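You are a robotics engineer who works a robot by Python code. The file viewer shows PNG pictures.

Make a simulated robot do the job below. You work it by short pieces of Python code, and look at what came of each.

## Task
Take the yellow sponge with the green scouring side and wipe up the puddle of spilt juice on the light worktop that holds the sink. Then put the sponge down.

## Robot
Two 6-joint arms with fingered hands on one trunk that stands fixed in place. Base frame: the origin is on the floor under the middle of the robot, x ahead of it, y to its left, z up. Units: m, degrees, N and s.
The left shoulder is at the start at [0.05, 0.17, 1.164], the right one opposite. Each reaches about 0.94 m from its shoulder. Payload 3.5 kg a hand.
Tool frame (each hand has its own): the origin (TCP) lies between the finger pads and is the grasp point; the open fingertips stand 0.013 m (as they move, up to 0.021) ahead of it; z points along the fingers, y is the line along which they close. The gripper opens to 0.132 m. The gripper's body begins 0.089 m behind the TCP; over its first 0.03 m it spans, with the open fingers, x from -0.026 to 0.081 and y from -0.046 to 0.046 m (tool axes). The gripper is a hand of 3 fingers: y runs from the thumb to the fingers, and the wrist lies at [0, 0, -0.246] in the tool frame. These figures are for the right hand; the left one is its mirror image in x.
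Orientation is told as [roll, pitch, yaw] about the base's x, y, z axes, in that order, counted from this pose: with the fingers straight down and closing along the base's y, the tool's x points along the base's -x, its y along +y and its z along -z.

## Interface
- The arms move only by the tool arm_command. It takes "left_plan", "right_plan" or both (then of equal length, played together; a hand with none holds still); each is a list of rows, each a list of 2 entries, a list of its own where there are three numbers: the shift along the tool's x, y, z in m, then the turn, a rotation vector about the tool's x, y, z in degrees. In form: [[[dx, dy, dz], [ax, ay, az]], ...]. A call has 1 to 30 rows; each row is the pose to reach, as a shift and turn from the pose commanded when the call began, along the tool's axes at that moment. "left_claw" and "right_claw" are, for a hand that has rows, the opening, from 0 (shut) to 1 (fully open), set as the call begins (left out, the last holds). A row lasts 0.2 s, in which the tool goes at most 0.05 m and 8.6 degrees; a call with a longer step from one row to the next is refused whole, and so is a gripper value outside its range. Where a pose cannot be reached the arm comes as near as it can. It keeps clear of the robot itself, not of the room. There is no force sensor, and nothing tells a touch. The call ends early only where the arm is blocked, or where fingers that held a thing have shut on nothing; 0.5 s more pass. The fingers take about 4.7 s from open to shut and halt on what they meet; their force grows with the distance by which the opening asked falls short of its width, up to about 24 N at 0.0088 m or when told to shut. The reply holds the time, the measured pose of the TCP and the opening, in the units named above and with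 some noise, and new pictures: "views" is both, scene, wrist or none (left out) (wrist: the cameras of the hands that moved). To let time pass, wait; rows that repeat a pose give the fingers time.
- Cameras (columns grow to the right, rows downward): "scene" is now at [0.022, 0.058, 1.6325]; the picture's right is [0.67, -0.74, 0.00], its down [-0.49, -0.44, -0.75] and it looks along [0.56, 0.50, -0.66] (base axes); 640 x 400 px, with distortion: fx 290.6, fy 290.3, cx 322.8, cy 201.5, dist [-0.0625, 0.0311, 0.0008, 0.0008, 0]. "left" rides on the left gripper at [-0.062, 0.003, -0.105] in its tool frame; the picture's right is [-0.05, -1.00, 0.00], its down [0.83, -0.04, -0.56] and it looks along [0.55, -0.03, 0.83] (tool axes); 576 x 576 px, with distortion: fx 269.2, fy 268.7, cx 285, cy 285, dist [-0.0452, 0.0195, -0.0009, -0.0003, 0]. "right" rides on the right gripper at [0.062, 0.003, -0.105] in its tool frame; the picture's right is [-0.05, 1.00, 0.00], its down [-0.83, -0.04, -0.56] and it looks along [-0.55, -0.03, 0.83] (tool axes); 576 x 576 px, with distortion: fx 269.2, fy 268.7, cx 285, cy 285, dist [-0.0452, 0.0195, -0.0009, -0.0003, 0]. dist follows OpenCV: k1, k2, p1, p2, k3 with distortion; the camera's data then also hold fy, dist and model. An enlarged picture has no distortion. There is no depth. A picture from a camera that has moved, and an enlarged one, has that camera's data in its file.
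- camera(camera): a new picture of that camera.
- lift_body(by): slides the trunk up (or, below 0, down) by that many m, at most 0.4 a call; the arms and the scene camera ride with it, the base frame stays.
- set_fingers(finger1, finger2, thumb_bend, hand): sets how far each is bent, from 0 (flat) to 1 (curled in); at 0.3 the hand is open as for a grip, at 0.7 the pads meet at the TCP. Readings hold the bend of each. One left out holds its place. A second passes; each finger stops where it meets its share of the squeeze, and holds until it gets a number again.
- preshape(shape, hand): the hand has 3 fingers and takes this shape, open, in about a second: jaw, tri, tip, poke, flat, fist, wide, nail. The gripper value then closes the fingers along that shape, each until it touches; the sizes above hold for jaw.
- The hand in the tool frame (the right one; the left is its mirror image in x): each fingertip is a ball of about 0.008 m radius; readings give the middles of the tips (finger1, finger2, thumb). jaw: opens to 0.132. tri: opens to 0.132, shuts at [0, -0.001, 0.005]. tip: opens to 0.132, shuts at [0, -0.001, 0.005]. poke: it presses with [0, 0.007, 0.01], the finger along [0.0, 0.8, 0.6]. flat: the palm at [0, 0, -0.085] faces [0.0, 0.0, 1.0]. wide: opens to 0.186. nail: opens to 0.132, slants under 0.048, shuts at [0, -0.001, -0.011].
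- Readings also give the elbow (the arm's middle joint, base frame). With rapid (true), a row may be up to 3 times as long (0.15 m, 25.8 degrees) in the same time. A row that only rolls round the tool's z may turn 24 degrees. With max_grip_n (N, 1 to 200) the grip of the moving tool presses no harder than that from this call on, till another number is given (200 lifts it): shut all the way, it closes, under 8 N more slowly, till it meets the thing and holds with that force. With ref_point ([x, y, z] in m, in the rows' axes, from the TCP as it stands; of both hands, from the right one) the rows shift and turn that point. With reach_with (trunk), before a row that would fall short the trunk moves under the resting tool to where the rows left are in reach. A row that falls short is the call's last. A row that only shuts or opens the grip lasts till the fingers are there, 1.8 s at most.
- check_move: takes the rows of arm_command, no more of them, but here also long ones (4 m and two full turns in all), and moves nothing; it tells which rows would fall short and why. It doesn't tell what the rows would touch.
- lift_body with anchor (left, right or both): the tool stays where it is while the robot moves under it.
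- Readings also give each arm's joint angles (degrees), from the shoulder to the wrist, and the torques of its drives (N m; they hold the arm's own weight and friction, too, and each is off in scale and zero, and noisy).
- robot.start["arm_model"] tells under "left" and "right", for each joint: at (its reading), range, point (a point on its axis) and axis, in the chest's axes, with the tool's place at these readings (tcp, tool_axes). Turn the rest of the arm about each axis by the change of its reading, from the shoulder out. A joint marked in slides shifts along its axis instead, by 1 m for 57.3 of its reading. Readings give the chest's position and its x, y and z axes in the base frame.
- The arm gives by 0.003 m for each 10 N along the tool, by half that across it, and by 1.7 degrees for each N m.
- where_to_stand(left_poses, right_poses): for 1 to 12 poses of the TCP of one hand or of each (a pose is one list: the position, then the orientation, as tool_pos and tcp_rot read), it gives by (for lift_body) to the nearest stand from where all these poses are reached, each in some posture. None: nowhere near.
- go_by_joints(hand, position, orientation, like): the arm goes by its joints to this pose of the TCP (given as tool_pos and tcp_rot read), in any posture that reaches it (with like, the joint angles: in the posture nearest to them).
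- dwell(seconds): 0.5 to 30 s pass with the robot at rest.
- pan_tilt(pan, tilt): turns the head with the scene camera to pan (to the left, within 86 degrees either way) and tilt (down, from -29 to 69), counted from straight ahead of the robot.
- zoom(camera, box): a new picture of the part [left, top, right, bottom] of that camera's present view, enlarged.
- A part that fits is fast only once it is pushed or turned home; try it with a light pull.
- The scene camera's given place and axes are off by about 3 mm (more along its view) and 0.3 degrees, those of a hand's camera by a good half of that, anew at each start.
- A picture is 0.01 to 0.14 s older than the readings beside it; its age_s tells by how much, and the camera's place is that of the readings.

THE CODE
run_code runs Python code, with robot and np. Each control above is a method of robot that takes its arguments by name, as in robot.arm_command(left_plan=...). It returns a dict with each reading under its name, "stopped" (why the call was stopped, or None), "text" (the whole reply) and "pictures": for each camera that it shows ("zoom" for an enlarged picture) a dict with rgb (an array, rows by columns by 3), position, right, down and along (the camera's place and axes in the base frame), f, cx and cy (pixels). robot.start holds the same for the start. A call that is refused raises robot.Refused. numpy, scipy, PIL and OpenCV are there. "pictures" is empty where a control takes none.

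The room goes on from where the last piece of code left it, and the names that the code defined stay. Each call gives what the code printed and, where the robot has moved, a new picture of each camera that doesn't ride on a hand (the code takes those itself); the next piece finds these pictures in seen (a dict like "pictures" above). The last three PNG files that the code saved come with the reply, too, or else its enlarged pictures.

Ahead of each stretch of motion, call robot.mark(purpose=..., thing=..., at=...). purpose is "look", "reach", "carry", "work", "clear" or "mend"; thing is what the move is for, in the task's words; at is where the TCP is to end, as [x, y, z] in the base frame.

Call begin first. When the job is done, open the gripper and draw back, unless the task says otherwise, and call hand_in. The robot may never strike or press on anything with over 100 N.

Request:
begin()

```text
The code runs in /workdir/runs/start0.
clock: 0.0
left_tool_pos: [0.2193, 0.6837, 1.1103]
left_tcp_rot: [-0.1, 0.0, 0.0]
left_opening: 0.1322
left_shape: jaw
left_bend: [0.3, 0.3, 0.3]
left_fingertips: [[-0.0118, 0.0735, 0.0044], [0.0114, 0.0744, 0.0052], [0.0004, -0.0751, 0.0041]]
left_joint angles: [71.6, 109.7, 0.0, 8.8, 0.0, -109.7, 18.4]
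left_joint torques: [-0.47, 12.95, 0.0, 7.06, 0.07, 0.06, -0.04]
left_elbow: [0.1914, 0.5951, 1.324]
right_tool_pos: [0.5478, 0.1061, 1.1378]
right_tcp_rot: [0.0, 0.0, 0.0]
right_opening: 0.132
right_shape: jaw
right_bend: [0.3, 0.3, 0.3]
right_fingertips: [[0.0122, 0.0749, 0.0049], [-0.0122, 0.0737, 0.0052], [0.0002, -0.0753, 0.004]]
right_joint angles: [-28.9, 111.2, 0.0, 10.9, 0.0, -111.1, -61.1]
right_joint torques: [0.97, 18.54, -0.1, 12.17, 0.17, 0.09, 0.03]
right_elbow: [0.4668, 0.061, 1.3466]
trunk travel left (down, up): [-0.649, 0.061]
chest position: [0.0005, 0.0005, 1.1628]
chest axes: [[1.0, 0.0004, 0.0002], [-0.0004, 1.0, -0.0009], [-0.0002, 0.0009, 1.0]]
head pan, tilt: [42.2, 41.2]
at 0 s; pictures: scene
```

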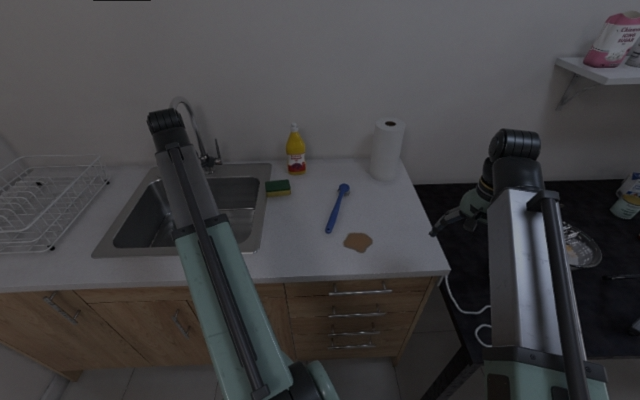

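```python
import json
print(robot.start.keys())
print(json.dumps(robot.start['arm_model'],default=lambda x: np.array(x).tolist()))
s=robot.start['pictures']['scene']
print({k:v for k,v in s.items() if k!='rgb'})
z1=robot.zoom(camera='scene',box=[240,120,440,290])
z2=robot.zoom(camera='scene',box=[245,160,315,215])
z3=robot.zoom(camera='scene',box=[318,210,398,270])
for z in (z1,z2,z3):
    print({k:(v if k!='rgb' else v.shape) for k,v in z['pictures']['zoom'].items()})
```

```text
dict_keys(['stopped', 'text', 'clock', 'left_tool_pos', 'left_tcp_rot', 'left_opening', 'left_shape', 'left_bend', 'left_fingertips', 'left_joint angles', 'left_joint torques', 'left_elbow', 'right_tool_pos', 'right_tcp_rot', 'right_opening', 'right_shape', 'right_bend', 'right_fingertips', 'right_joint angles', 'right_joint torques', 'right_elbow', 'trunk travel left (down, up)', 'chest position', 'chest axes', 'head pan, tilt', 'pictures', 'arm_model'])
{"left": {"at": [71.62, 109.68, 0.01, 8.76, 0.0, -109.68, 18.39], "range": [[-107.0, 107.0], [38.0, 138.0], [0.0, 0.0], [0.0, 16.0], [-164.0, 164.0], [-115.0, 115.0], [-172.0, 172.0]], "point": [[0.0502, 0.1691, -0.1292], [0.0502, 0.1689, 0.0008], [0.1393, 0.4369, 0.1021], [0.1907, 0.5913, 0.1605], [0.1907, 0.5913, 0.1605], [0.2204, 0.6806, 0.1942], [0.2204, 0.6807, 0.1292]], "axis": [[0.0002, -0.0009, 1.0], [0.949, -0.3154, -0.0005], [0.0, 0.0, 0.0], [0.297, 0.8932, 0.3376], [-0.297, -0.8932, -0.3376], [0.949, -0.3153, -0.0005], [0.0003, -0.0009, 1.0]], "slides": [false, false, false, true, false, false, false], "tcp": [0.2203, 0.6809, -0.0521], "tool_axes": [[-1.0, -0.0001, 0.0003], [-0.0001, 1.0, 0.0009], [-0.0003, 0.0009, -1.0]]}, "right": {"at": [-28.88, 111.15, 0.0, 10.87, 0.01, -111.14, -61.11], "range": [[-107.0, 107.0], [38.0, 138.0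], [0.0, 0.0], [0.0, 16.0], [-164.0, 164.0], [-115.0, 115.0], [-172.0, 172.0]], "point": [[0.0502, -0.1709, -0.1295], [0.0502, -0.1711, 0.0005], [0.2953, -0.036, 0.1089], [0.4665, 0.0584, 0.1846], [0.4665, 0.0584, 0.1846], [0.5481, 0.1034, 0.2207], [0.5481, 0.1034, 0.1557]], "axis": [[-0.0002, 0.0009, -1.0], [0.483, -0.8756, -0.0009], [0.0, 0.0, 0.0], [0.8167, 0.4502, 0.3611], [0.8167, 0.4502, 0.3611], [0.4831, -0.8756, -0.001], [-0.0001, 0.0011, -1.0]], "slides": [false, false, false, true, false, false, false], "tcp": [0.5481, 0.1036, -0.0257], "tool_axes": [[-1.0, 0.0, 0.0001], [0.0, 1.0, 0.0011], [-0.0001, 0.0011, -1.0]]}}
{'position': array([0.022 , 0.058 , 1.6325]), 'right': array([ 0.6723, -0.7403,  0.0008]), 'down': array([-0.4879, -0.4439, -0.7516]), 'along': array([ 0.5568,  0.5049, -0.6596]), 'f': 290.6, 'cx': 322.8, 'cy': 201.5, 'fy': 290.3, 'dist': array([-0.0625,  0.0311,  0.0008,  0.0008,  0.    ]), 'model': 'radial', 'age_s': 0.043}
{'position': array([0.022 , 0.058 , 1.6325]), 'right': array([ 0.6723, -0.7403,  0.0008]), 'down': array([-0.4879, -0.4439, -0.7516]), 'along': array([ 0.5568,  0.5049, -0.6596]), 'f': 668.6, 'cx': 279.6, 'cy': 190.4, 'age_s': 0.043, 'rgb': (397, 640, 3)}
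{'position': array([0.022 , 0.058 , 1.6325]), 'right': array([ 0.6723, -0.7403,  0.0008]), 'down': array([-0.4879, -0.4439, -0.7516]), 'along': array([ 0.5568,  0.5049, -0.6596]), 'f': 2081.2, 'cx': 628.4, 'cy': 299.6, 'age_s': 0.043, 'rgb': (397, 640, 3)}
{'position': array([0.022 , 0.058 , 1.6325]), 'right': array([ 0.6723, -0.7403,  0.0008]), 'down': array([-0.4879, -0.4439, -0.7516]), 'along': array([ 0.5568,  0.5049, -0.6596]), 'f': 1907.3, 'cx': 87.3, 'cy': -55.9, 'age_s': 0.043, 'rgb': (397, 640, 3)}
at 0 s; pictures: 002_zoom.png, 003_zoom.png, 004_zoom.png
```

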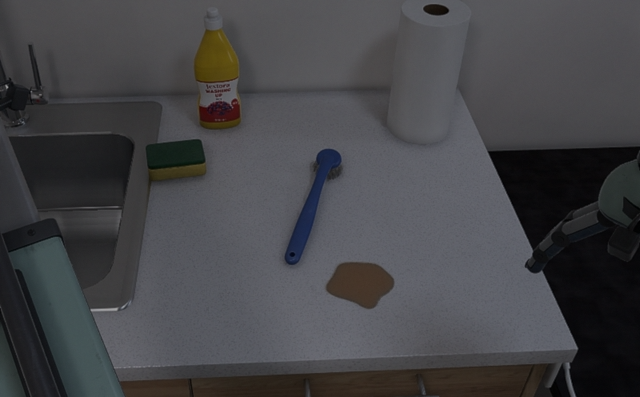

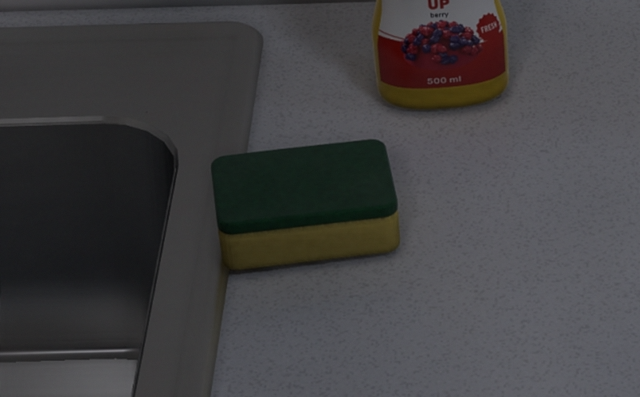

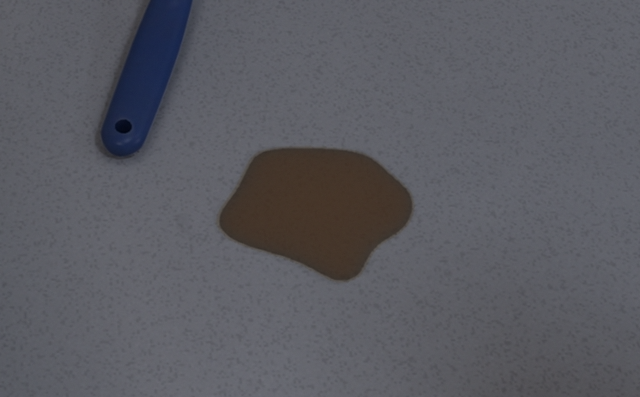

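```python
from PIL import Image
L0=robot.camera(camera='left')['pictures']['left']
R0=robot.camera(camera='right')['pictures']['right']
for p in (L0,R0): print({k:(v if k!='rgb' else v.shape) for k,v in p.items()})
def sv(p,name,gain=1.0,sc=1):
    a=np.clip(p['rgb'].astype(float)*gain,0,255).astype(np.uint8)
    im=Image.fromarray(a)
    if sc!=1: im=im.resize((int(im.width*sc),int(im.height*sc)),Image.LANCZOS)
    im.save(name)
sv(L0,'L0.png',1.5,1.5);sv(R0,'R0.png',1.5,1.5);sv(s,'S0.png',1.7,2)
```

```text
{'position': array([0.2816, 0.6862, 1.2139]), 'right': array([ 5.190e-02, -9.986e-01, -5.000e-04]), 'down': array([-0.8307, -0.0435,  0.555 ]), 'along': array([-0.5543, -0.0285, -0.8319]), 'f': 269.2, 'cx': 285.0, 'cy': 285.0, 'fy': 268.7, 'dist': array([-0.0452,  0.0195, -0.0009, -0.0003,  0.    ]), 'model': 'radial', 'age_s': 0.031, 'rgb': (576, 576, 3)}
{'position': array([0.4862, 0.1087, 1.2429]), 'right': array([ 0.0531,  0.9986, -0.0022]), 'down': array([ 0.8309, -0.0429,  0.5547]), 'along': array([ 0.5538, -0.0313, -0.832 ]), 'f': 269.2, 'cx': 285.0, 'cy': 285.0, 'fy': 268.7, 'dist': array([-0.0452,  0.0195, -0.0009, -0.0003,  0.    ]), 'model': 'radial', 'age_s': 0.031, 'rgb': (576, 576, 3)}
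at 0 s; pictures: L0.png, R0.png, S0.png
```

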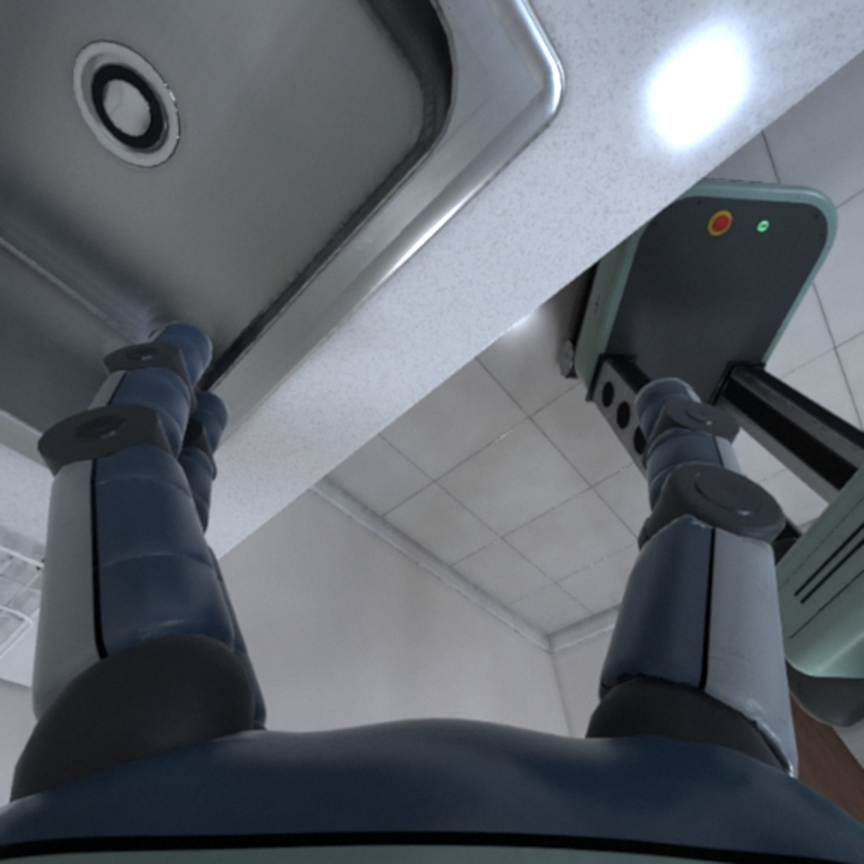

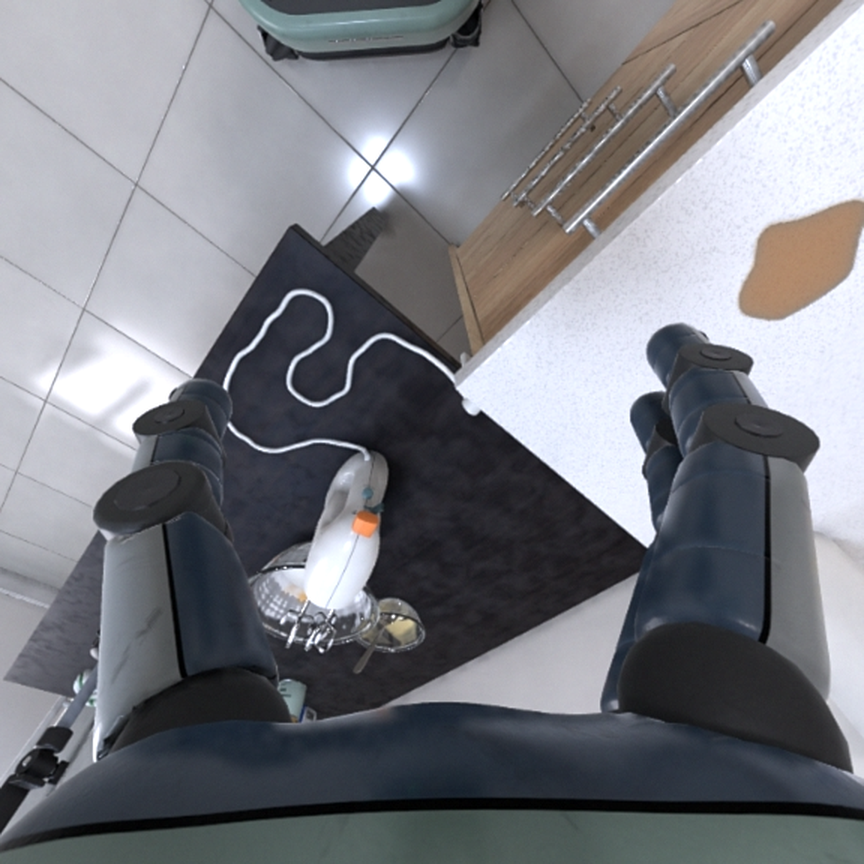

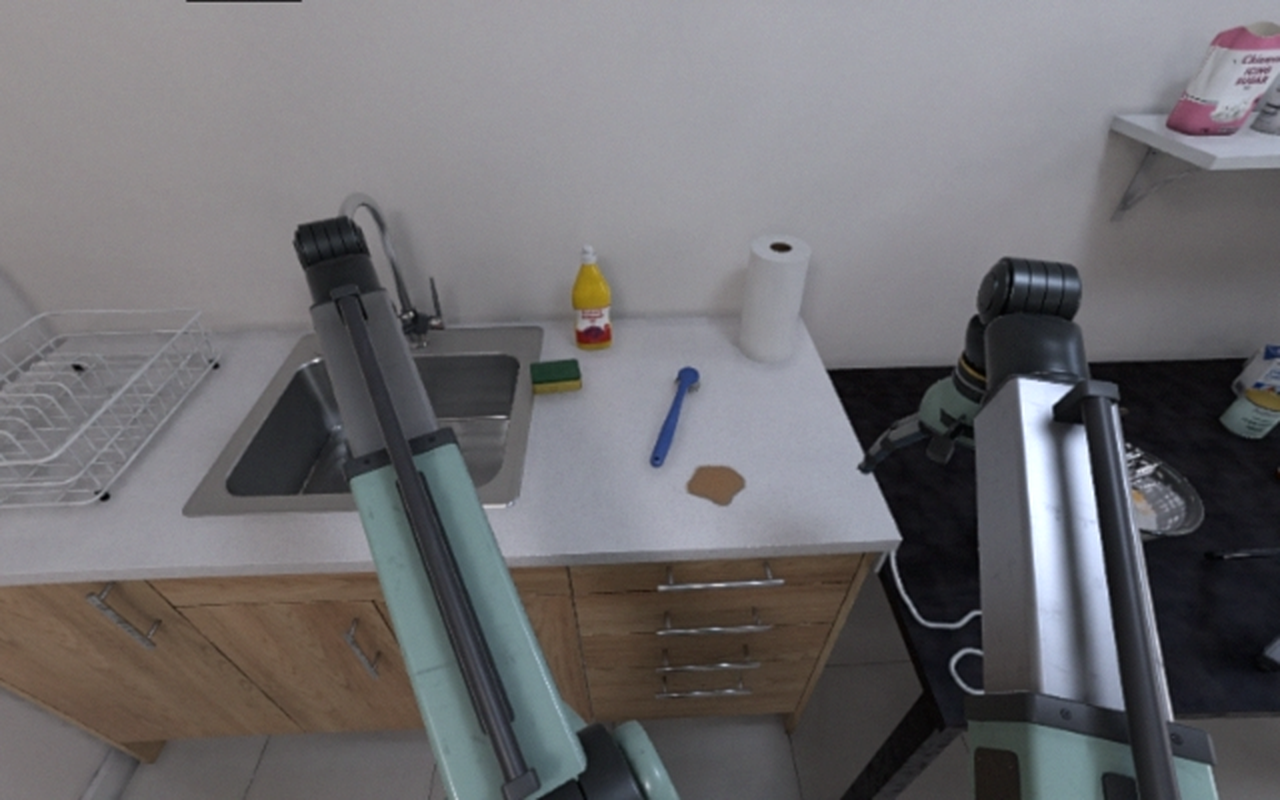

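```python
import cv2
from scipy.spatial.transform import Rotation as Rot
from scipy.spatial import cKDTree
def ray(p,uv):
    uv=np.atleast_2d(np.array(uv,float))
    K=np.array([[p['f'],0,p['cx']],[0,p.get('fy',p['f']),p['cy']],[0,0,1]])
    d=p.get('dist',None)
    n=cv2.undistortPoints(uv.reshape(-1,1,2),K,None if d is None else np.array(d)).reshape(-1,2)
    r=n[:,:1]*p['right']+n[:,1:]*p['down']+p['along']
    return r/np.linalg.norm(r,axis=1,keepdims=True)
def onz(p,uv,z):
    r=ray(p,uv); t=(z-p['position'][2])/r[:,2]
    return p['position']+r*t[:,None]
def proj(p,P):
    P=np.atleast_2d(P)-p['position']
    c=np.stack([P@p['right'],P@p['down'],P@p['along']],1)
    K=np.array([[p['f'],0,p['cx']],[0,p.get('fy',p['f']),p['cy']],[0,0,1]])
    d=p.get('dist',np.zeros(5))
    return cv2.projectPoints(c,np.zeros(3),np.zeros(3),K,np.array(d))[0].reshape(-1,2)
def tri(obs):
    A=np.zeros((3,3));b=np.zeros(3)
    for p,uv in obs:
        r=ray(p,uv)[0];M=np.eye(3)-np.outer(r,r);A+=M;b+=M@p['position']
    X=np.linalg.solve(A,b)
    return X,[np.linalg.norm(np.cross(X-p['position'],ray(p,uv)[0])) for p,uv in obs]
Z1,Z2,Z3=[z['pictures']['zoom'] for z in (z1,z2,z3)]
def jmask(p):
    a=cv2.GaussianBlur(p['rgb'].astype(np.float32),(0,0),0.8)
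    return ((a[...,0]-a[...,2])/(a.sum(2)/3+1)>0.25)&(a[...,0]>a[...,1]*1.08)
def outline(p,seed):
    m=jmask(p).astype(np.uint8)
    n,l=cv2.connectedComponents(m)
    m=(l==l[seed[1],seed[0]]).astype(np.uint8)
    c=max(cv2.findContours(m,cv2.RETR_EXTERNAL,cv2.CHAIN_APPROX_NONE)[0],key=len).reshape(-1,2)
    return c
c1=outline(Z3,(310,210));c2=outline(R0,(535,175));c2=c2[c2[:,0]<574]
for z in np.arange(0.84,0.94,0.004):
    a=onz(Z3,c1,z);b=onz(R0,c2,z)
    print(round(z,3),cKDTree(a).query(b)[0].mean().round(4),end='; ')
print()
print(tri([(Z1,(577,348)),(R0,(456/1.5,385/1.5))]))
print(tri([(Z1,(128,307)),(L0,(563/1.5,90/1.5))]))
```

```text
0.84 0.0246; 0.844 0.0231; 0.848 0.0217; 0.852 0.0202; 0.856 0.0188; 0.86 0.0173; 0.864 0.0159; 0.868 0.0145; 0.872 0.0131; 0.876 0.0117; 0.88 0.0104; 0.884 0.009; 0.888 0.0077; 0.892 0.0065; 0.896 0.0056; 0.9 0.005; 0.904 0.0047; 0.908 0.0046; 0.912 0.0047; 0.916 0.0053; 0.92 0.0062; 0.924 0.0071; 0.928 0.0081; 0.932 0.0092; 0.936 0.0103; 
(array([0.66280639, 0.12226692, 0.90869808]), [np.float64(0.0028644632878736405), np.float64(0.0028644632878735846)])
(array([0.32014988, 0.60742026, 0.90217919]), [np.float64(0.0032319406253182247), np.float64(0.0032319406253181887)])
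at 0 s; pictures: none, as the robot has not moved
```

```python
H=0.905
np.set_printoptions(precision=4,suppress=True)
print('sponge bottom front',onz(Z2,[(228,272),(400,249)],H))
for h in (0.03,0.035,0.04):
    T=onz(Z2,[(211,157),(385,139),(398,204),(219,224)],H+h); print(h,T,np.linalg.norm(T-np.roll(T,1,0),axis=1),T.mean(0))
pud=onz(Z3,c1,H);print('puddle',pud.mean(0),pud.min(0),pud.max(0))
print('brush',onz(Z3,[(122,157),(100,135),(145,140)],H+0.004),onz(Z1,[(328,158)],H+0.035))
print('edge',onz(Z1,[(120,370),(350,358),(577,348),(458,90),(163,97)],H))
print('bottle',onz(Z1,[(220,128)],H),'roll',onz(Z1,[(420,143)],H))
print('sink rim',onz(Z1,[(163,104),(131,303)],H))
print(robot.start['text'])
```

```text
sponge bottom front [[0.5078 0.7893 0.905 ]
 [0.5833 0.7351 0.905 ]]
0.03 [[0.5442 0.8421 0.935 ]
 [0.62   0.7834 0.935 ]
 [0.5852 0.7355 0.935 ]
 [0.5098 0.7932 0.935 ]] [0.0598 0.0959 0.0592 0.095 ] [0.5648 0.7885 0.935 ]
0.035 [[0.5405 0.8365 0.94  ]
 [0.6157 0.7782 0.94  ]
 [0.5812 0.7307 0.94  ]
 [0.5063 0.7879 0.94  ]] [0.0594 0.0952 0.0587 0.0943] [0.5609 0.7833 0.94  ]
0.04 [[0.5367 0.8309 0.945 ]
 [0.6114 0.773  0.945 ]
 [0.5771 0.7258 0.945 ]
 [0.5028 0.7827 0.945 ]] [0.059  0.0945 0.0583 0.0936] [0.557  0.7781 0.945 ]
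puddle [0.565  0.3968 0.905 ] [0.5227 0.3571 0.905 ] [0.6096 0.4391 0.905 ]
brush [[0.5227 0.488  0.909 ]
 [0.5265 0.5065 0.909 ]
 [0.5395 0.487  0.909 ]] [[0.7212 0.5835 0.94  ]]
edge [[0.2459 0.5328 0.905 ]
 [0.4555 0.3288 0.905 ]
 [0.6664 0.1197 0.905 ]
 [1.0995 0.5559 0.905 ]
 [0.6878 0.9708 0.905 ]]
bottle [[0.6914 0.8136 0.905 ]] roll [[0.9012 0.5152 0.905 ]]
sink rim [[0.6719 0.952  0.905 ]
 [0.3229 0.6082 0.905 ]]
clock: 0.0
left_tool_pos: [0.2193, 0.6837, 1.1103]
left_tcp_rot: [-0.1, 0.0, 0.0]
left_opening: 0.1322
left_shape: jaw
left_bend: [0.3, 0.3, 0.3]
left_fingertips: [[-0.0118, 0.0735, 0.0044], [0.0114, 0.0744, 0.0052], [0.0004, -0.0751, 0.0041]]
left_joint angles: [71.6, 109.7, 0.0, 8.8, 0.0, -109.7, 18.4]
left_joint torques: [-0.47, 12.95, 0.0, 7.06, 0.07, 0.06, -0.04]
left_elbow: [0.1914, 0.5951, 1.324]
right_tool_pos: [0.5478, 0.1061, 1.1378]
right_tcp_rot: [0.0, 0.0, 0.0]
right_opening: 0.132
right_shape: jaw
right_bend: [0.3, 0.3, 0.3]
right_fingertips: [[0.0122, 0.0749, 0.0049], [-0.0122, 0.0737, 0.0052], [0.0002, -0.0753, 0.004]]
right_joint angles: [-28.9, 111.2, 0.0, 10.9, 0.0, -111.1, -61.1]
right_joint torques: [0.97, 18.54, -0.1, 12.17, 0.17, 0.09, 0.03]
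right_elbow: [0.4668, 0.061, 1.3466]
trunk travel left (down, up): [-0.649, 0.061]
chest position: [0.0005, 0.0005, 1.1628]
chest axes: [[1.0, 0.0004, 0.0002], [-0.0004, 1.0, -0.0009], [-0.0002, 0.0009, 1.0]]
head pan, tilt: [42.2, 41.2]
at 0 s; pictures: none, as the robot has not moved
```

```python
from scipy.spatial.transform import Slerp
RB=np.diag([-1.,1,-1])
def RM(rpy): return Rot.from_euler('xyz',rpy,degrees=True).as_matrix()@RB
def RPY(R): return Rot.from_matrix(R@RB).as_euler('xyz',degrees=True)
cmd={'p':np.array(robot.start['left_tool_pos']),'R':RM([0,0,0])}
def rows(poses):
    return [[(cmd['R'].T@(np.array(p)-cmd['p'])).tolist(),Rot.from_matrix(cmd['R'].T@R).as_rotvec(degrees=True).tolist()] for p,R in poses]
def show(r):
    print(r['stopped'],{k:r[k] for k in ('clock','left_tool_pos','left_tcp_rot','left_opening','left_joint angles','left_joint torques','chest position')})
def go(poses,**kw):
    r=robot.arm_command(left_plan=rows(poses),**kw)
    cmd['p']=np.array(poses[-1][0],float);cmd['R']=poses[-1][1]
    show(r);return r
def ease(n):
    t=np.arange(1,n+1)/n;return 0.5-0.5*np.cos(np.pi*t)
def bez(pts,R1,n,R0=None):
    from math import comb
    pts=np.array(pts,float);k=len(pts)-1
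    sl=Slerp([0,1],Rot.from_matrix([cmd['R'] if R0 is None else R0,R1]))
    return [(sum(comb(k,i)*s**i*(1-s)**(k-i)*pts[i] for i in range(k+1)),sl(min(s,1)).as_matrix()) for s in ease(n)]
Rg=RM([0,-28,52.5])
G=np.array([0.561,0.783,H+0.022])-0.011*Rg[:,2]
PG=G-0.06*Rg[:,2]+[0,0,0.025]
print(G,PG)
Rw=RM([0,-28,-40])
W=np.array([0.565,0.397,G[2]])
print(robot.check_move(left_plan=rows([(PG,Rg),(G,Rg),(G+[0,0,0.08],Rg),(W+[0,0,0.08],Rw),(W+[-0.03,0.03,0],Rw),(W+[0.06,-0.06,0],Rw),(W+[-0.03,-0.03,0],Rw)]))['text'])
print('faucet base',onz(s,[(208,171)],H))
```

```text
[0.5579 0.7789 0.9367] [0.5407 0.7566 1.0147]
every row is in reach
left fingertips at the last pose, as now bent (base frame): [[0.593, 0.414, 0.938], [0.577, 0.427, 0.927], [0.489, 0.307, 0.933]]
faucet base [[0.4487 1.1214 0.905 ]]
at 0 s; pictures: scene
```

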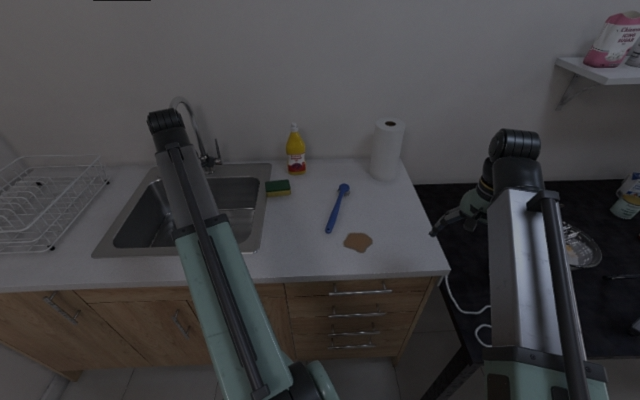

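```python
robot.mark(purpose='reach',thing='yellow sponge with the green scouring side',at=G.tolist())
p0=cmd['p'].copy()
r=go(bez([p0,[0.46,0.715,1.10],PG],Rg,13),views='both')
L1=r['pictures']['left'];sv(L1,'L1.png',1.3,1.5)
print(r['left_fingertips'])
```

```text
None {'clock': 3.9, 'left_tool_pos': [0.5412, 0.7551, 1.0151], 'left_tcp_rot': [-0.1, -28.1, 52.5], 'left_opening': 0.1322, 'left_joint angles': [49.5, 96.2, 0.0, 13.3, -1.5, -68.1, 93.3], 'left_joint torques': [-0.53, 16.32, -0.19, 1.37, 0.03, 0.41, -0.01], 'chest position': [0.0008, 0.0004, 1.1628]}
[[-0.0118, 0.0735, 0.0044], [0.0114, 0.0744, 0.0052], [0.0004, -0.0751, 0.0041]]
at 4 s; pictures: scene, L1.png
```

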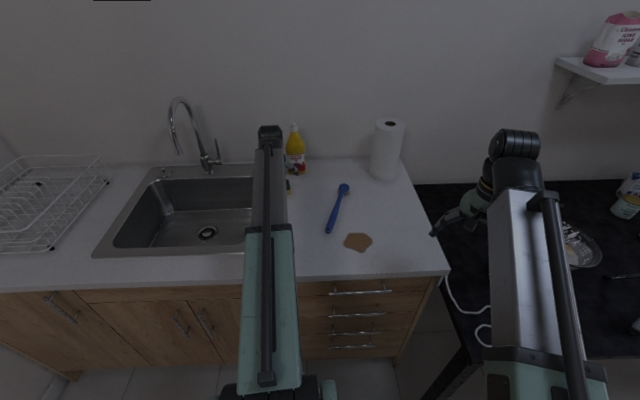

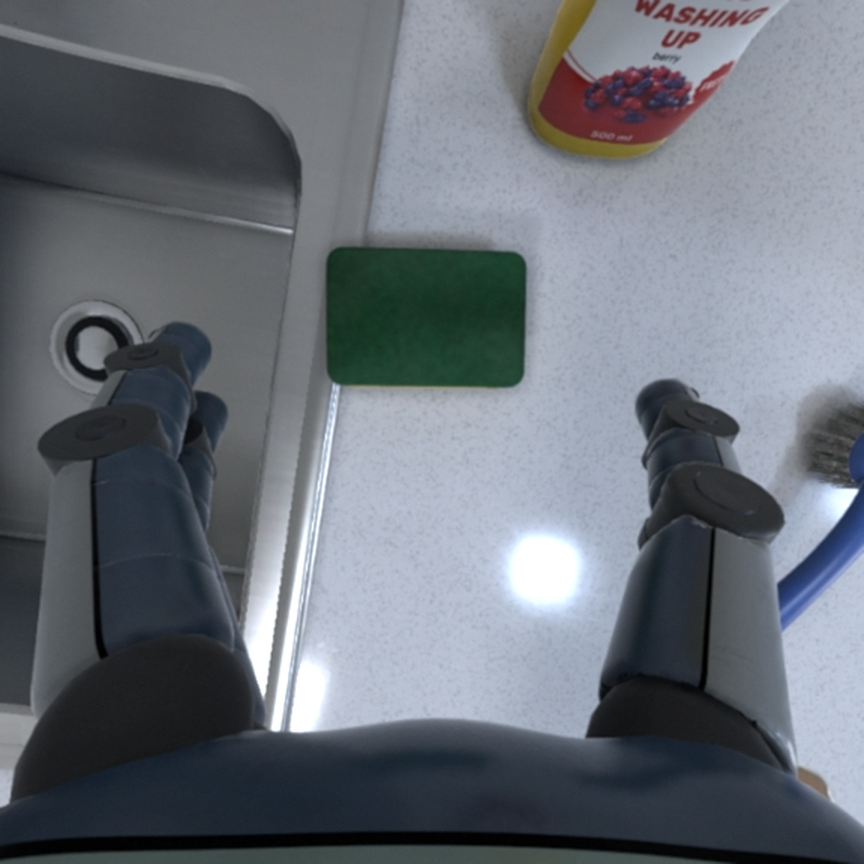

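```python
cl=np.array([(326,246),(527,251),(524,388),(328,385)])/1.5
cs=[(210,156),(384,138),(398,205),(219,225)]
T=[]
for a,b in zip(cl,cs):
    X,e=tri([(L1,a),(Z2,b)]);print(X,e[0]);T.append(X)
T=np.array(T);print(T.mean(0),np.linalg.norm(T-np.roll(T,1,0),axis=1))
for z in (0.935,0.94,0.945):
    T=onz(L1,cl,z);d=(T[1]-T[0]+T[2]-T[3]);print(z,T.mean(0),np.linalg.norm(T-np.roll(T,1,0),axis=1),np.degrees(np.arctan2(d[1],d[0])))
print(tri([(L1,(612/1.5,136/1.5)),(Z2,(444,80))]))
print(L1['position'])
sv(Z2,'Z2.png',2.2,2)
```

```text
[0.5448 0.8428 0.9349] 0.0005843057294871218
[0.6235 0.7861 0.9332] 0.0016073288652014915
[0.584  0.7318 0.9379] 0.0015698876769161083
[0.5068 0.7876 0.939 ] 0.0007654506427794317
[0.5648 0.7871 0.9362] [0.0671 0.097  0.0674 0.0952]
0.935 [0.5656 0.7865 0.935 ] [0.0668 0.0976 0.0668 0.0977] -35.72523639153428
0.94 [0.565  0.7858 0.94  ] [0.0652 0.0951 0.0652 0.0953] -35.72523639153428
0.945 [0.5644 0.7852 0.945 ] [0.0635 0.0927 0.0635 0.0928] -35.725236391534274
(array([0.692 , 0.8091, 0.9272]), [np.float64(0.0023439415273889407), np.float64(0.002343941527388611)])
[0.5422 0.7615 1.1366]
at 4 s; pictures: Z2.png
```

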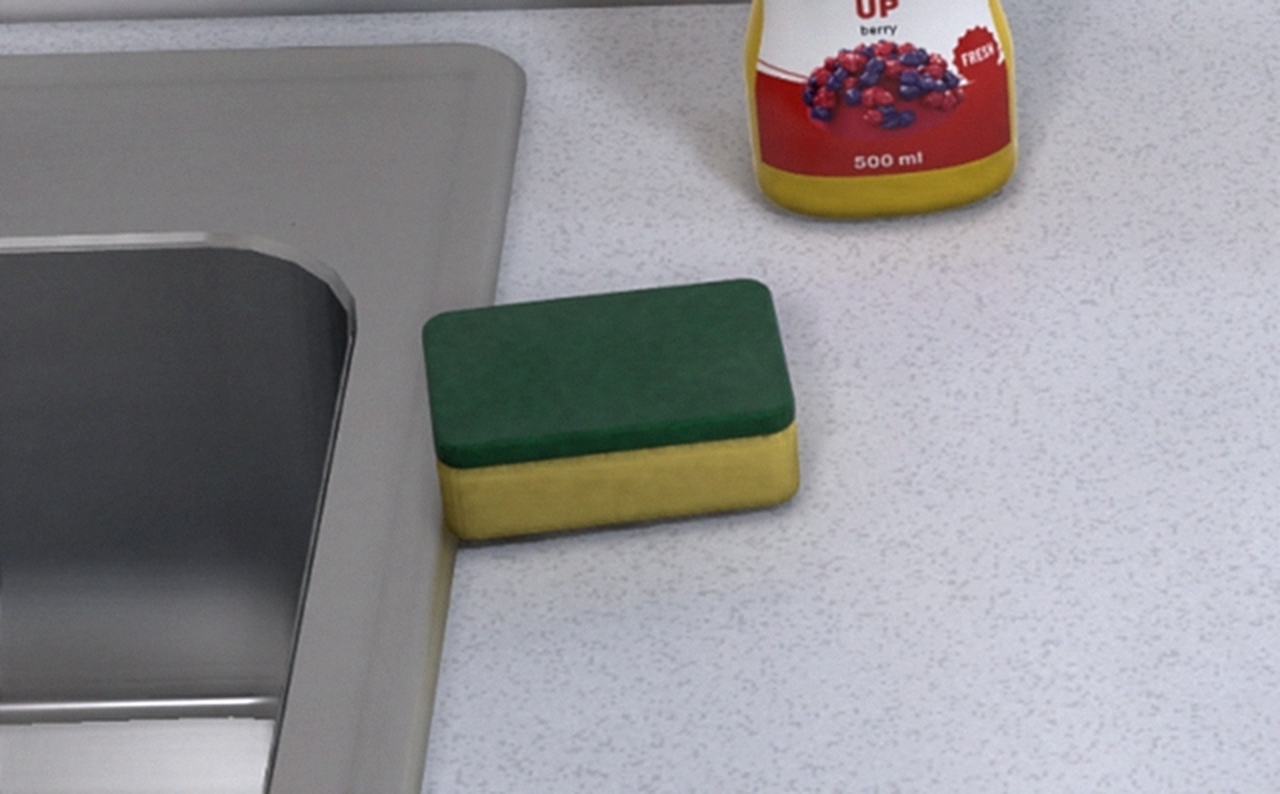

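```python
Rg=RM([0,-28,54.2])
SC=np.array([0.565,0.786])
G=np.array([*SC,0.926])-0.0115*Rg[:,2]+[-0.0005,0.001,0]
robot.mark(purpose='reach',thing='yellow sponge with the green scouring side',at=G.tolist())
r=go(bez([cmd['p'],G+[0,0,0.035],G],Rg,6),views='wrist')
L2=r['pictures']['left'];sv(L2,'L2.png',1.3,1.5)
def ortho(p,z,x0,x1,y0,y1,res=0.0005):
    xs=np.arange(x0,x1,res);ys=np.arange(y1,y0,-res)
    X,Y=np.meshgrid(xs,ys)
    uv=proj(p,np.stack([X.ravel(),Y.ravel(),np.full(X.size,z)],1)).reshape(*X.shape,2).astype(np.float32)
    return cv2.remap(p['rgb'],uv[...,0],uv[...,1],cv2.INTER_LINEAR)
def hp(a):
    g=a.astype(np.float32).mean(2);return cv2.GaussianBlur(g,(0,0),1)-cv2.GaussianBlur(g,(0,0),5)
for z in np.arange(0.892,0.914,0.001):
    a=hp(ortho(L1,z,0.625,0.665,0.79,0.82));b=hp(ortho(L2,z,0.625,0.665,0.79,0.82))
    a2=hp(ortho(L1,z,0.66,0.70,0.74,0.78));b2=hp(ortho(L2,z,0.66,0.70,0.74,0.78))
    print(round(z,3),np.corrcoef(a.ravel(),b.ravel())[0,1].round(2),np.corrcoef(a2.ravel(),b2.ravel())[0,1].round(2),end='; ')
```

```text
None {'clock': 5.5, 'left_tool_pos': [0.5614, 0.78, 0.9362], 'left_tcp_rot': [-0.2, -27.8, 54.0], 'left_opening': 0.1322, 'left_joint angles': [49.4, 89.3, 0.0, 15.0, -2.3, -61.5, 95.2], 'left_joint torques': [-0.48, 16.33, 0.01, -1.03, -0.01, 0.57, -0.04], 'chest position': [0.0008, 0.0005, 1.1628]}
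0.892 0.18 -0.05; 0.893 0.19 -0.07; 0.894 0.2 -0.08; 0.895 0.22 -0.09; 0.896 0.24 -0.09; 0.897 0.25 -0.09; 0.898 0.27 -0.11; 0.899 0.29 -0.13; 0.9 0.32 -0.13; 0.901 0.34 -0.12; 0.902 0.37 -0.1; 0.903 0.4 -0.04; 0.904 0.43 0.03; 0.905 0.46 0.11; 0.906 0.51 0.22; 0.907 0.55 0.36; 0.908 0.6 0.5; 0.909 0.65 0.63; 0.91 0.7 0.75; 0.911 0.75 0.84; 0.912 0.79 0.89; 0.913 0.82 0.88; 0.914 0.84 0.82;
at 5 s; pictures: scene, L2.png
```

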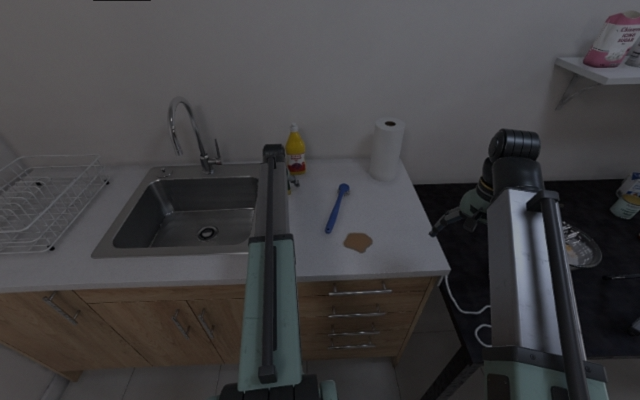

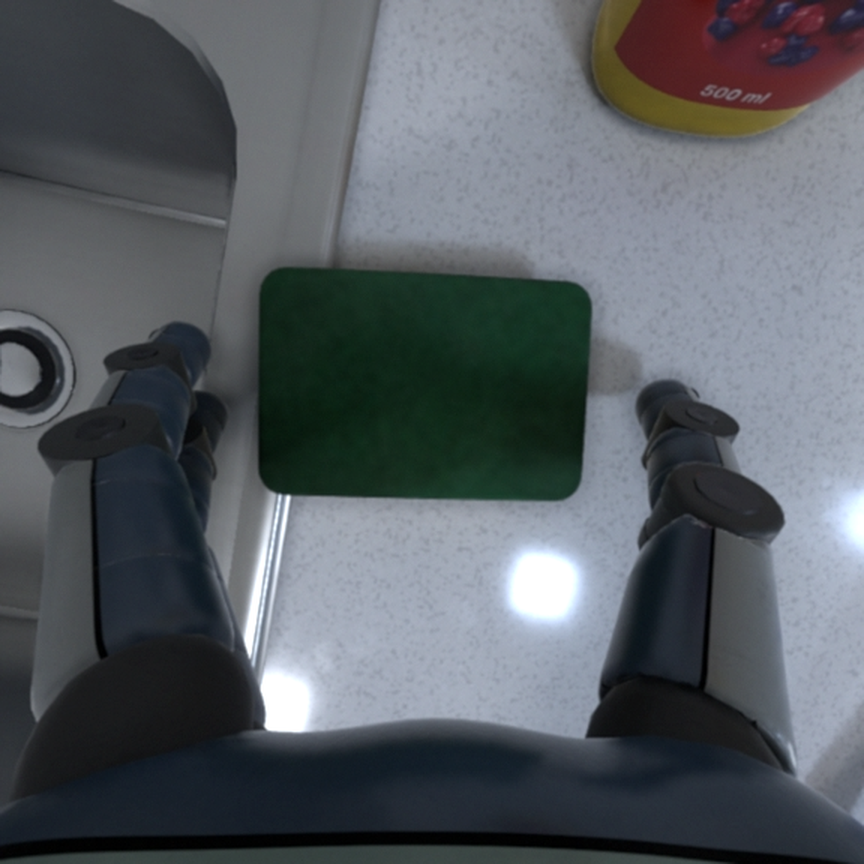

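```python
def green_rect(p,z):
    a=cv2.GaussianBlur(p['rgb'].astype(np.float32),(0,0),0.7)
    m=((a[...,1]>a[...,0]*1.25)&(a[...,1]>a[...,2]*1.05)).astype(np.uint8)
    m=cv2.morphologyEx(m,cv2.MORPH_OPEN,np.ones((3,3)))
    c=max(cv2.findContours(m,cv2.RETR_EXTERNAL,cv2.CHAIN_APPROX_NONE)[0],key=cv2.contourArea).reshape(-1,2)
    P=onz(p,c,z)[:,:2]*1000
    return cv2.minAreaRect(P.astype(np.float32)),np.sqrt(cv2.contourArea(P.astype(np.float32)))
for z in (0.935,0.94,0.945):
    print(z,green_rect(L1,z),green_rect(L2,z))
def matches(A,B,z,pts,h=0.012):
    out=[]
    for x,y in pts:
        a=hp(ortho(A,z,x-h,x+h,y-h,y+h,0.0004));b=hp(ortho(B,z,x-h-0.008,x+h+0.008,y-h-0.008,y+h+0.008,0.0004))
        c=cv2.matchTemplate(b,a,cv2.TM_CCOEFF_NORMED);_,mv,_,(i,j)=cv2.minMaxLoc(c)
        if mv>0.65 and 0<i<c.shape[1]-1 and 0<j<c.shape[0]-1:
            di=0.5*(c[j,i-1]-c[j,i+1])/(c[j,i-1]-2*c[j,i]+c[j,i+1]);dj=0.5*(c[j-1,i]-c[j+1,i])/(c[j-1,i]-2*c[j,i]+c[j+1,i])
            out.append([x,y,(i+di-20)*0.0004,-(j+dj-20)*0.0004,mv])
    return np.array(out)
pts=onz(L2,np.array([(430,60),(520,60),(410,170),(520,170),(640,210),(760,210),(800,320),(700,310),(350,570),(430,570),(400,660),(500,670),(810,420)])/1.5,H)[:,:2]
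M=matches(L1,L2,H,pts);print(M)
A=np.zeros((2*len(M),4));d=M[:,:2]-M[:,:2].mean(0)
A[0::2]=np.c_[d[:,0],-d[:,1],np.ones(len(M)),np.zeros(len(M))];A[1::2]=np.c_[d[:,1],d[:,0],np.zeros(len(M)),np.ones(len(M))]
x=np.linalg.lstsq(A,M[:,2:4].ravel(),rcond=None)[0];print(x)
h1=L1['position'][2]-H;h2=L2['position'][2]-H
print('z',H+x[0]/(1/h2-1/h1),L1['position'],L2['position'])
```

```text
0.935 (((565.3573608398438, 786.9849243164062), (66.0078353881836, 97.03413391113281), 54.46098709106445), np.float64(78.90603741702158)) (((564.7293090820312, 785.893798828125), (68.65371704101562, 100.5682373046875), 54.54691696166992), np.float64(81.8835693817473))
0.94 (((564.782958984375, 786.3528442382812), (64.3707046508789, 94.62748718261719), 54.46097946166992), np.float64(76.94904217386181)) (((564.6672973632812, 785.962890625), (65.87195587158203, 96.4932861328125), 54.54694747924805), np.float64(78.56575595591046))
0.945 (((564.2086181640625, 785.7207641601562), (62.733646392822266, 92.22090911865234), 54.46103286743164), np.float64(74.99204832265274)) (((564.6053466796875, 786.0319213867188), (63.09020233154297, 92.4184341430664), 54.54690933227539), np.float64(75.24794494499498))
[[ 0.6312  0.8816  0.0008  0.0007  0.8739]
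 [ 0.6586  0.8645  0.0012  0.0004  0.7984]
 [ 0.6044  0.8541  0.0005  0.0003  0.8663]
 [ 0.6383  0.8325  0.001  -0.0001  0.8857]
 [ 0.6691  0.7964  0.0015 -0.0005  0.8992]
 [ 0.7086  0.7716  0.002  -0.0009  0.9019]
 [ 0.7026  0.7267  0.0019 -0.0015  0.9051]
 [ 0.6704  0.752   0.0014 -0.0012  0.9185]
 [ 0.5008  0.7414 -0.0009 -0.0013  0.8873]
 [ 0.5272  0.7236 -0.0006 -0.0016  0.904 ]
 [ 0.4954  0.6977 -0.0009 -0.0019  0.9247]
 [ 0.5271  0.6702 -0.0005 -0.0021  0.8293]
 [ 0.6878  0.6894  0.0016 -0.002   0.9193]]
[ 0.0137  0.0001  0.0007 -0.0009]
z 0.9112287012893822 [0.5422 0.7615 1.1366] [0.5632 0.7876 1.0584]
at 5 s; pictures: none, as the robot has not moved
```

```python
H=0.911
G=G+[0,0,0.0055]
robot.mark(purpose='reach',thing='yellow sponge with the green scouring side',at=G.tolist())
r=go([(G,Rg)],left_claw=0.0,max_grip_n=12,views='wrist')
L3=r['pictures']['left'];sv(L3,'L3.png',1.3,1.5)
print(r['text'])
```

```text
None {'clock': 6.2, 'left_tool_pos': [0.5628, 0.7813, 0.9421], 'left_tcp_rot': [-0.2, -27.8, 54.0], 'left_opening': 0.1177, 'left_joint angles': [49.4, 89.8, 0.0, 15.0, -2.3, -62.0, 95.2], 'left_joint torques': [-0.48, 16.63, -0.06, -0.59, 0.04, 0.49, -0.04], 'chest position': [0.0008, 0.0005, 1.1628]}
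clock: 6.2
left_tool_pos: [0.5628, 0.7813, 0.9421]
left_tcp_rot: [-0.2, -27.8, 54.0]
left_opening: 0.1177
left_shape: jaw
left_bend: [0.36, 0.36, 0.34]
left_fingertips: [[-0.0118, 0.0654, 0.0053], [0.0122, 0.065, 0.0057], [0.0, -0.0674, 0.0036]]
left_joint angles: [49.4, 89.8, 0.0, 15.0, -2.3, -62.0, 95.2]
left_joint torques: [-0.48, 16.63, -0.06, -0.59, 0.04, 0.49, -0.04]
left_elbow: [0.4299, 0.6114, 1.1606]
right_tool_pos: [0.5482, 0.106, 1.1373]
right_tcp_rot: [-0.1, 0.0, 0.0]
right_opening: 0.132
right_shape: jaw
right_bend: [0.3, 0.3, 0.3]
right_fingertips: [[0.0122, 0.0749, 0.0049], [-0.0122, 0.0737, 0.0052], [0.0002, -0.0753, 0.004]]
right_joint angles: [-28.9, 111.1, 0.0, 10.9, -0.1, -111.1, -61.1]
right_joint torques: [0.72, 18.5, 0.29, 12.0, 0.16, 0.0, 0.08]
right_elbow: [0.466, 0.0597, 1.3452]
left joints allow a turn about the tool's z of: [260.0, -70.0]
trunk travel left (down, up): [-0.649, 0.061]
chest position: [0.0008, 0.0005, 1.1628]
chest axes: [[1.0, 0.0, -0.0001], [0.0, 1.0, -0.0009], [0.0001, 0.0009, 1.0]]
head pan, tilt: [42.2, 41.2]
at 6 s; pictures: scene, L3.png
```

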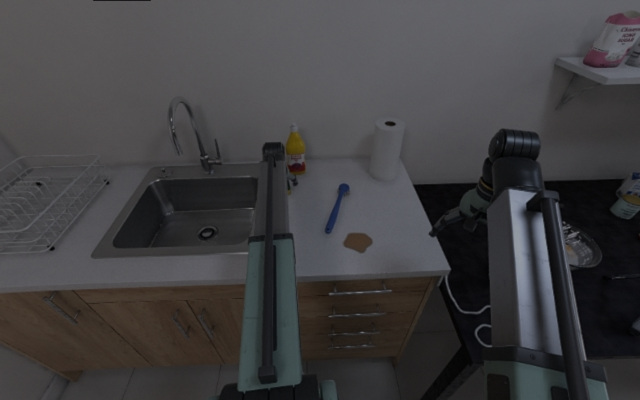

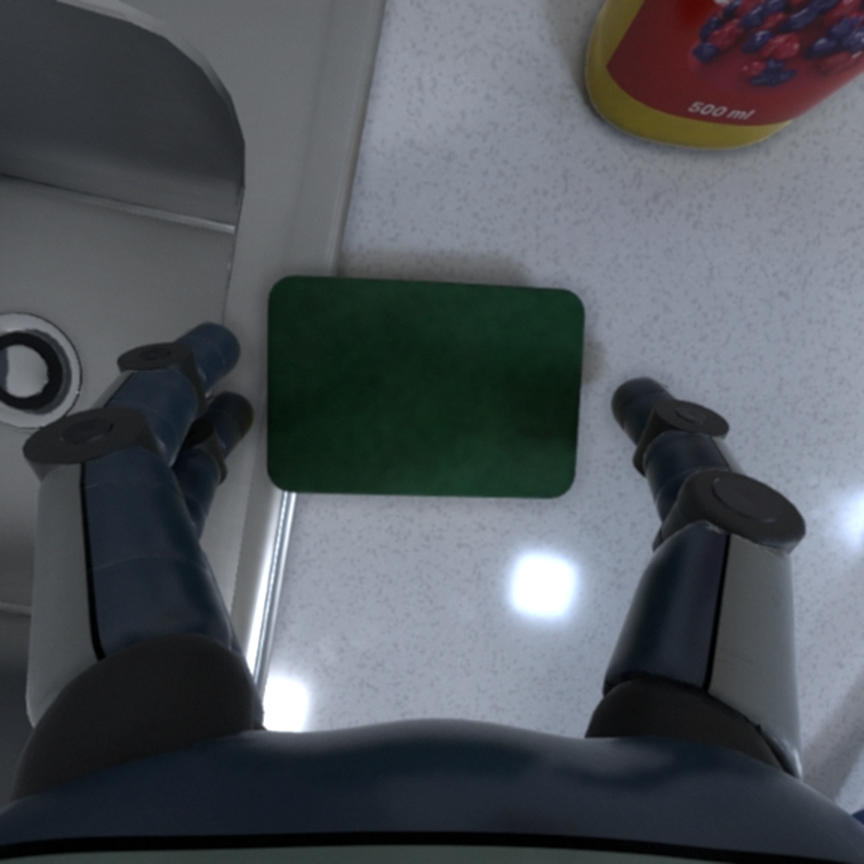

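```python
r=robot.camera(camera='left');print(r['text'])
L4=r['pictures']['left'];sv(L4,'L4.png',1.6,1.5)
print(green_rect(L4,0.9455))
```

```text
taken
(((567.66015625, 784.6348876953125), (63.492347717285156, 78.95198059082031), 56.33372497558594), np.float64(65.40806456973527))
at 9 s; pictures: L4.png
```

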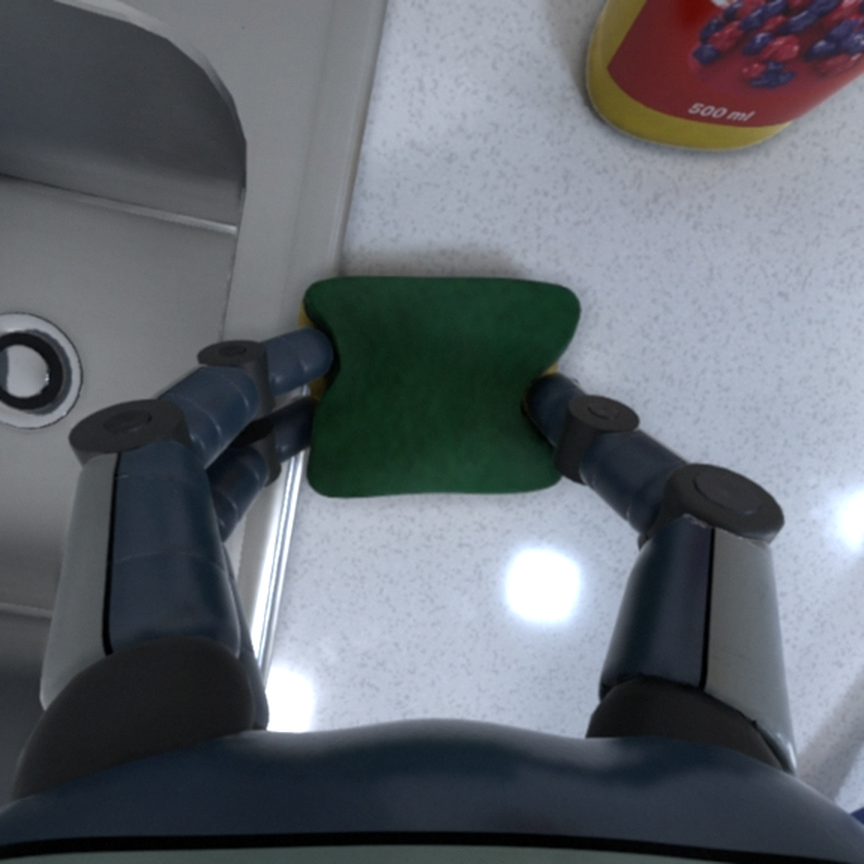

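```python
robot.mark(purpose='carry',thing='yellow sponge with the green scouring side',at=[0.545,0.415,0.975])
U=G+[-0.012,-0.03,0.065]
r=go(bez([G,G+[0,0,0.04],U],Rg,6),left_claw=0.5,views='wrist')
L5=r['pictures']['left'];sv(L5,'L5.png',1.6,1.5)
print(r['left_fingertips'],r['left_bend'])
```

```text
None {'clock': 10.6, 'left_tool_pos': [0.5486, 0.7506, 1.0068], 'left_tcp_rot': [-0.2, -27.9, 54.0], 'left_opening': 0.0652, 'left_joint angles': [48.4, 95.5, 0.0, 13.4, -2.7, -67.7, 95.9], 'left_joint torques': [-0.39, 16.53, -0.1, 1.99, -0.01, 0.43, -0.02], 'chest position': [0.0008, 0.0004, 1.1628]}
[[-0.0115, 0.0401, 0.0045], [0.0116, 0.0411, 0.0049], [0.0008, -0.0418, 0.0038]] [0.5, 0.5, 0.5]
at 11 s; pictures: scene, L5.png
```

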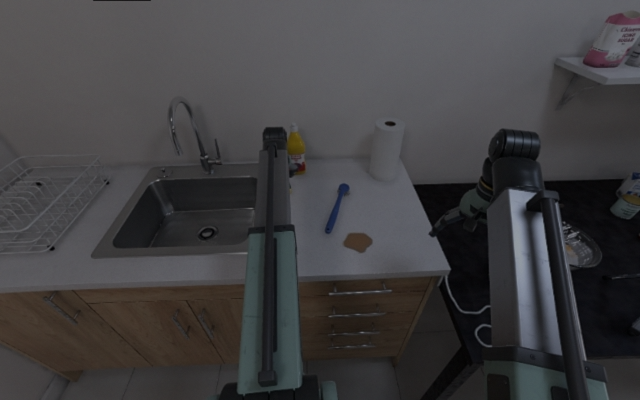

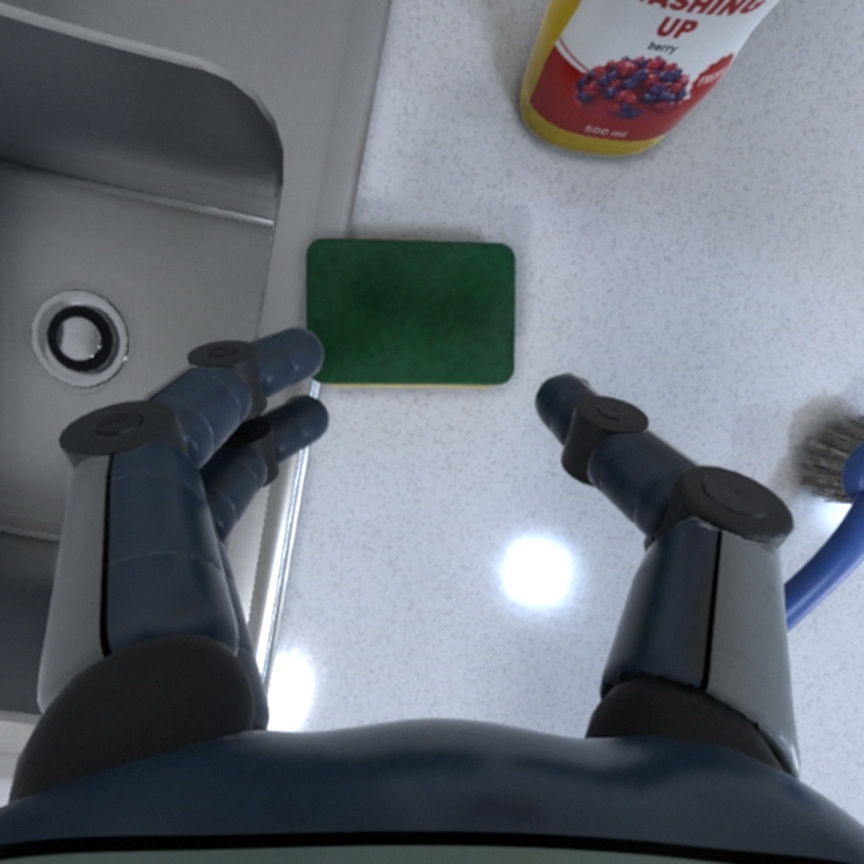

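```python
def zfit(Aa,Bb,pts,z0):
    M=matches(Aa,Bb,z0,pts)
    A=np.zeros((2*len(M),4));d=M[:,:2]-M[:,:2].mean(0)
    A[0::2]=np.c_[d[:,0],-d[:,1],np.ones(len(M)),np.zeros(len(M))];A[1::2]=np.c_[d[:,1],d[:,0],np.zeros(len(M)),np.ones(len(M))]
    x=np.linalg.lstsq(A,M[:,2:4].ravel(),rcond=None)[0]
    h1=Aa['position'][2]-z0;h2=Bb['position'][2]-z0
    return len(M),z0+x[0]/(1/h2-1/h1),x
for a in (L1,L5):
    for b in (L2,L3,L4): print(zfit(a,b,pts,0.91),a['position'][2],b['position'][2])
for z in (0.94,0.943,0.946):
    print(z,[round(green_rect(p,z)[1],2) for p in (L1,L2,L3,L5)],green_rect(L5,z)[0])
# check the camera against the known fingertips
Rm=RM(r['left_tcp_rot']);tp=np.array(r['left_tool_pos'])+np.array(r['left_fingertips'])@Rm.T
print(proj(L5,tp)*1.5)
```

```text
(10, np.float64(0.9109867895057052), array([ 0.0023,  0.0001,  0.0005, -0.0001])) 1.1366 1.0584
(13, np.float64(0.9084392400986899), array([-0.0033,  0.    ,  0.0011, -0.0004])) 1.1366 1.0632
(13, np.float64(0.9073369057127845), array([-0.0056, -0.0005, -0.0009,  0.0007])) 1.1366 1.0633
(10, np.float64(0.9111658184537313), array([ 0.0025, -0.0001,  0.0005,  0.0001])) 1.129 1.0584
(13, np.float64(0.9084378858202661), array([-0.0031, -0.0001,  0.0011, -0.0002])) 1.129 1.0632
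(13, np.float64(0.9072694459265798), array([-0.0053, -0.0006, -0.0009,  0.0009])) 1.129 1.0633
0.94 [np.float64(76.95), np.float64(78.57), np.float64(77.84), np.float64(76.38)] ((566.8884887695312, 786.5460205078125), (64.34529876708984, 95.45568084716797), 55.49247741699219)
0.943 [np.float64(75.77), np.float64(76.58), np.float64(75.95), np.float64(75.16)] ((566.630126953125, 786.07861328125), (63.32393264770508, 93.94053649902344), 55.49245071411133)
0.946 [np.float64(74.6), np.float64(74.58), np.float64(74.05), np.float64(73.95)] ((566.3714599609375, 785.6112060546875), (62.30257034301758, 92.42536163330078), 55.4924430847168)
[[288.9538 359.9364]
 [295.8534 424.2679]
 [554.9162 409.323 ]]
at 11 s; pictures: none, as the robot has not moved
```

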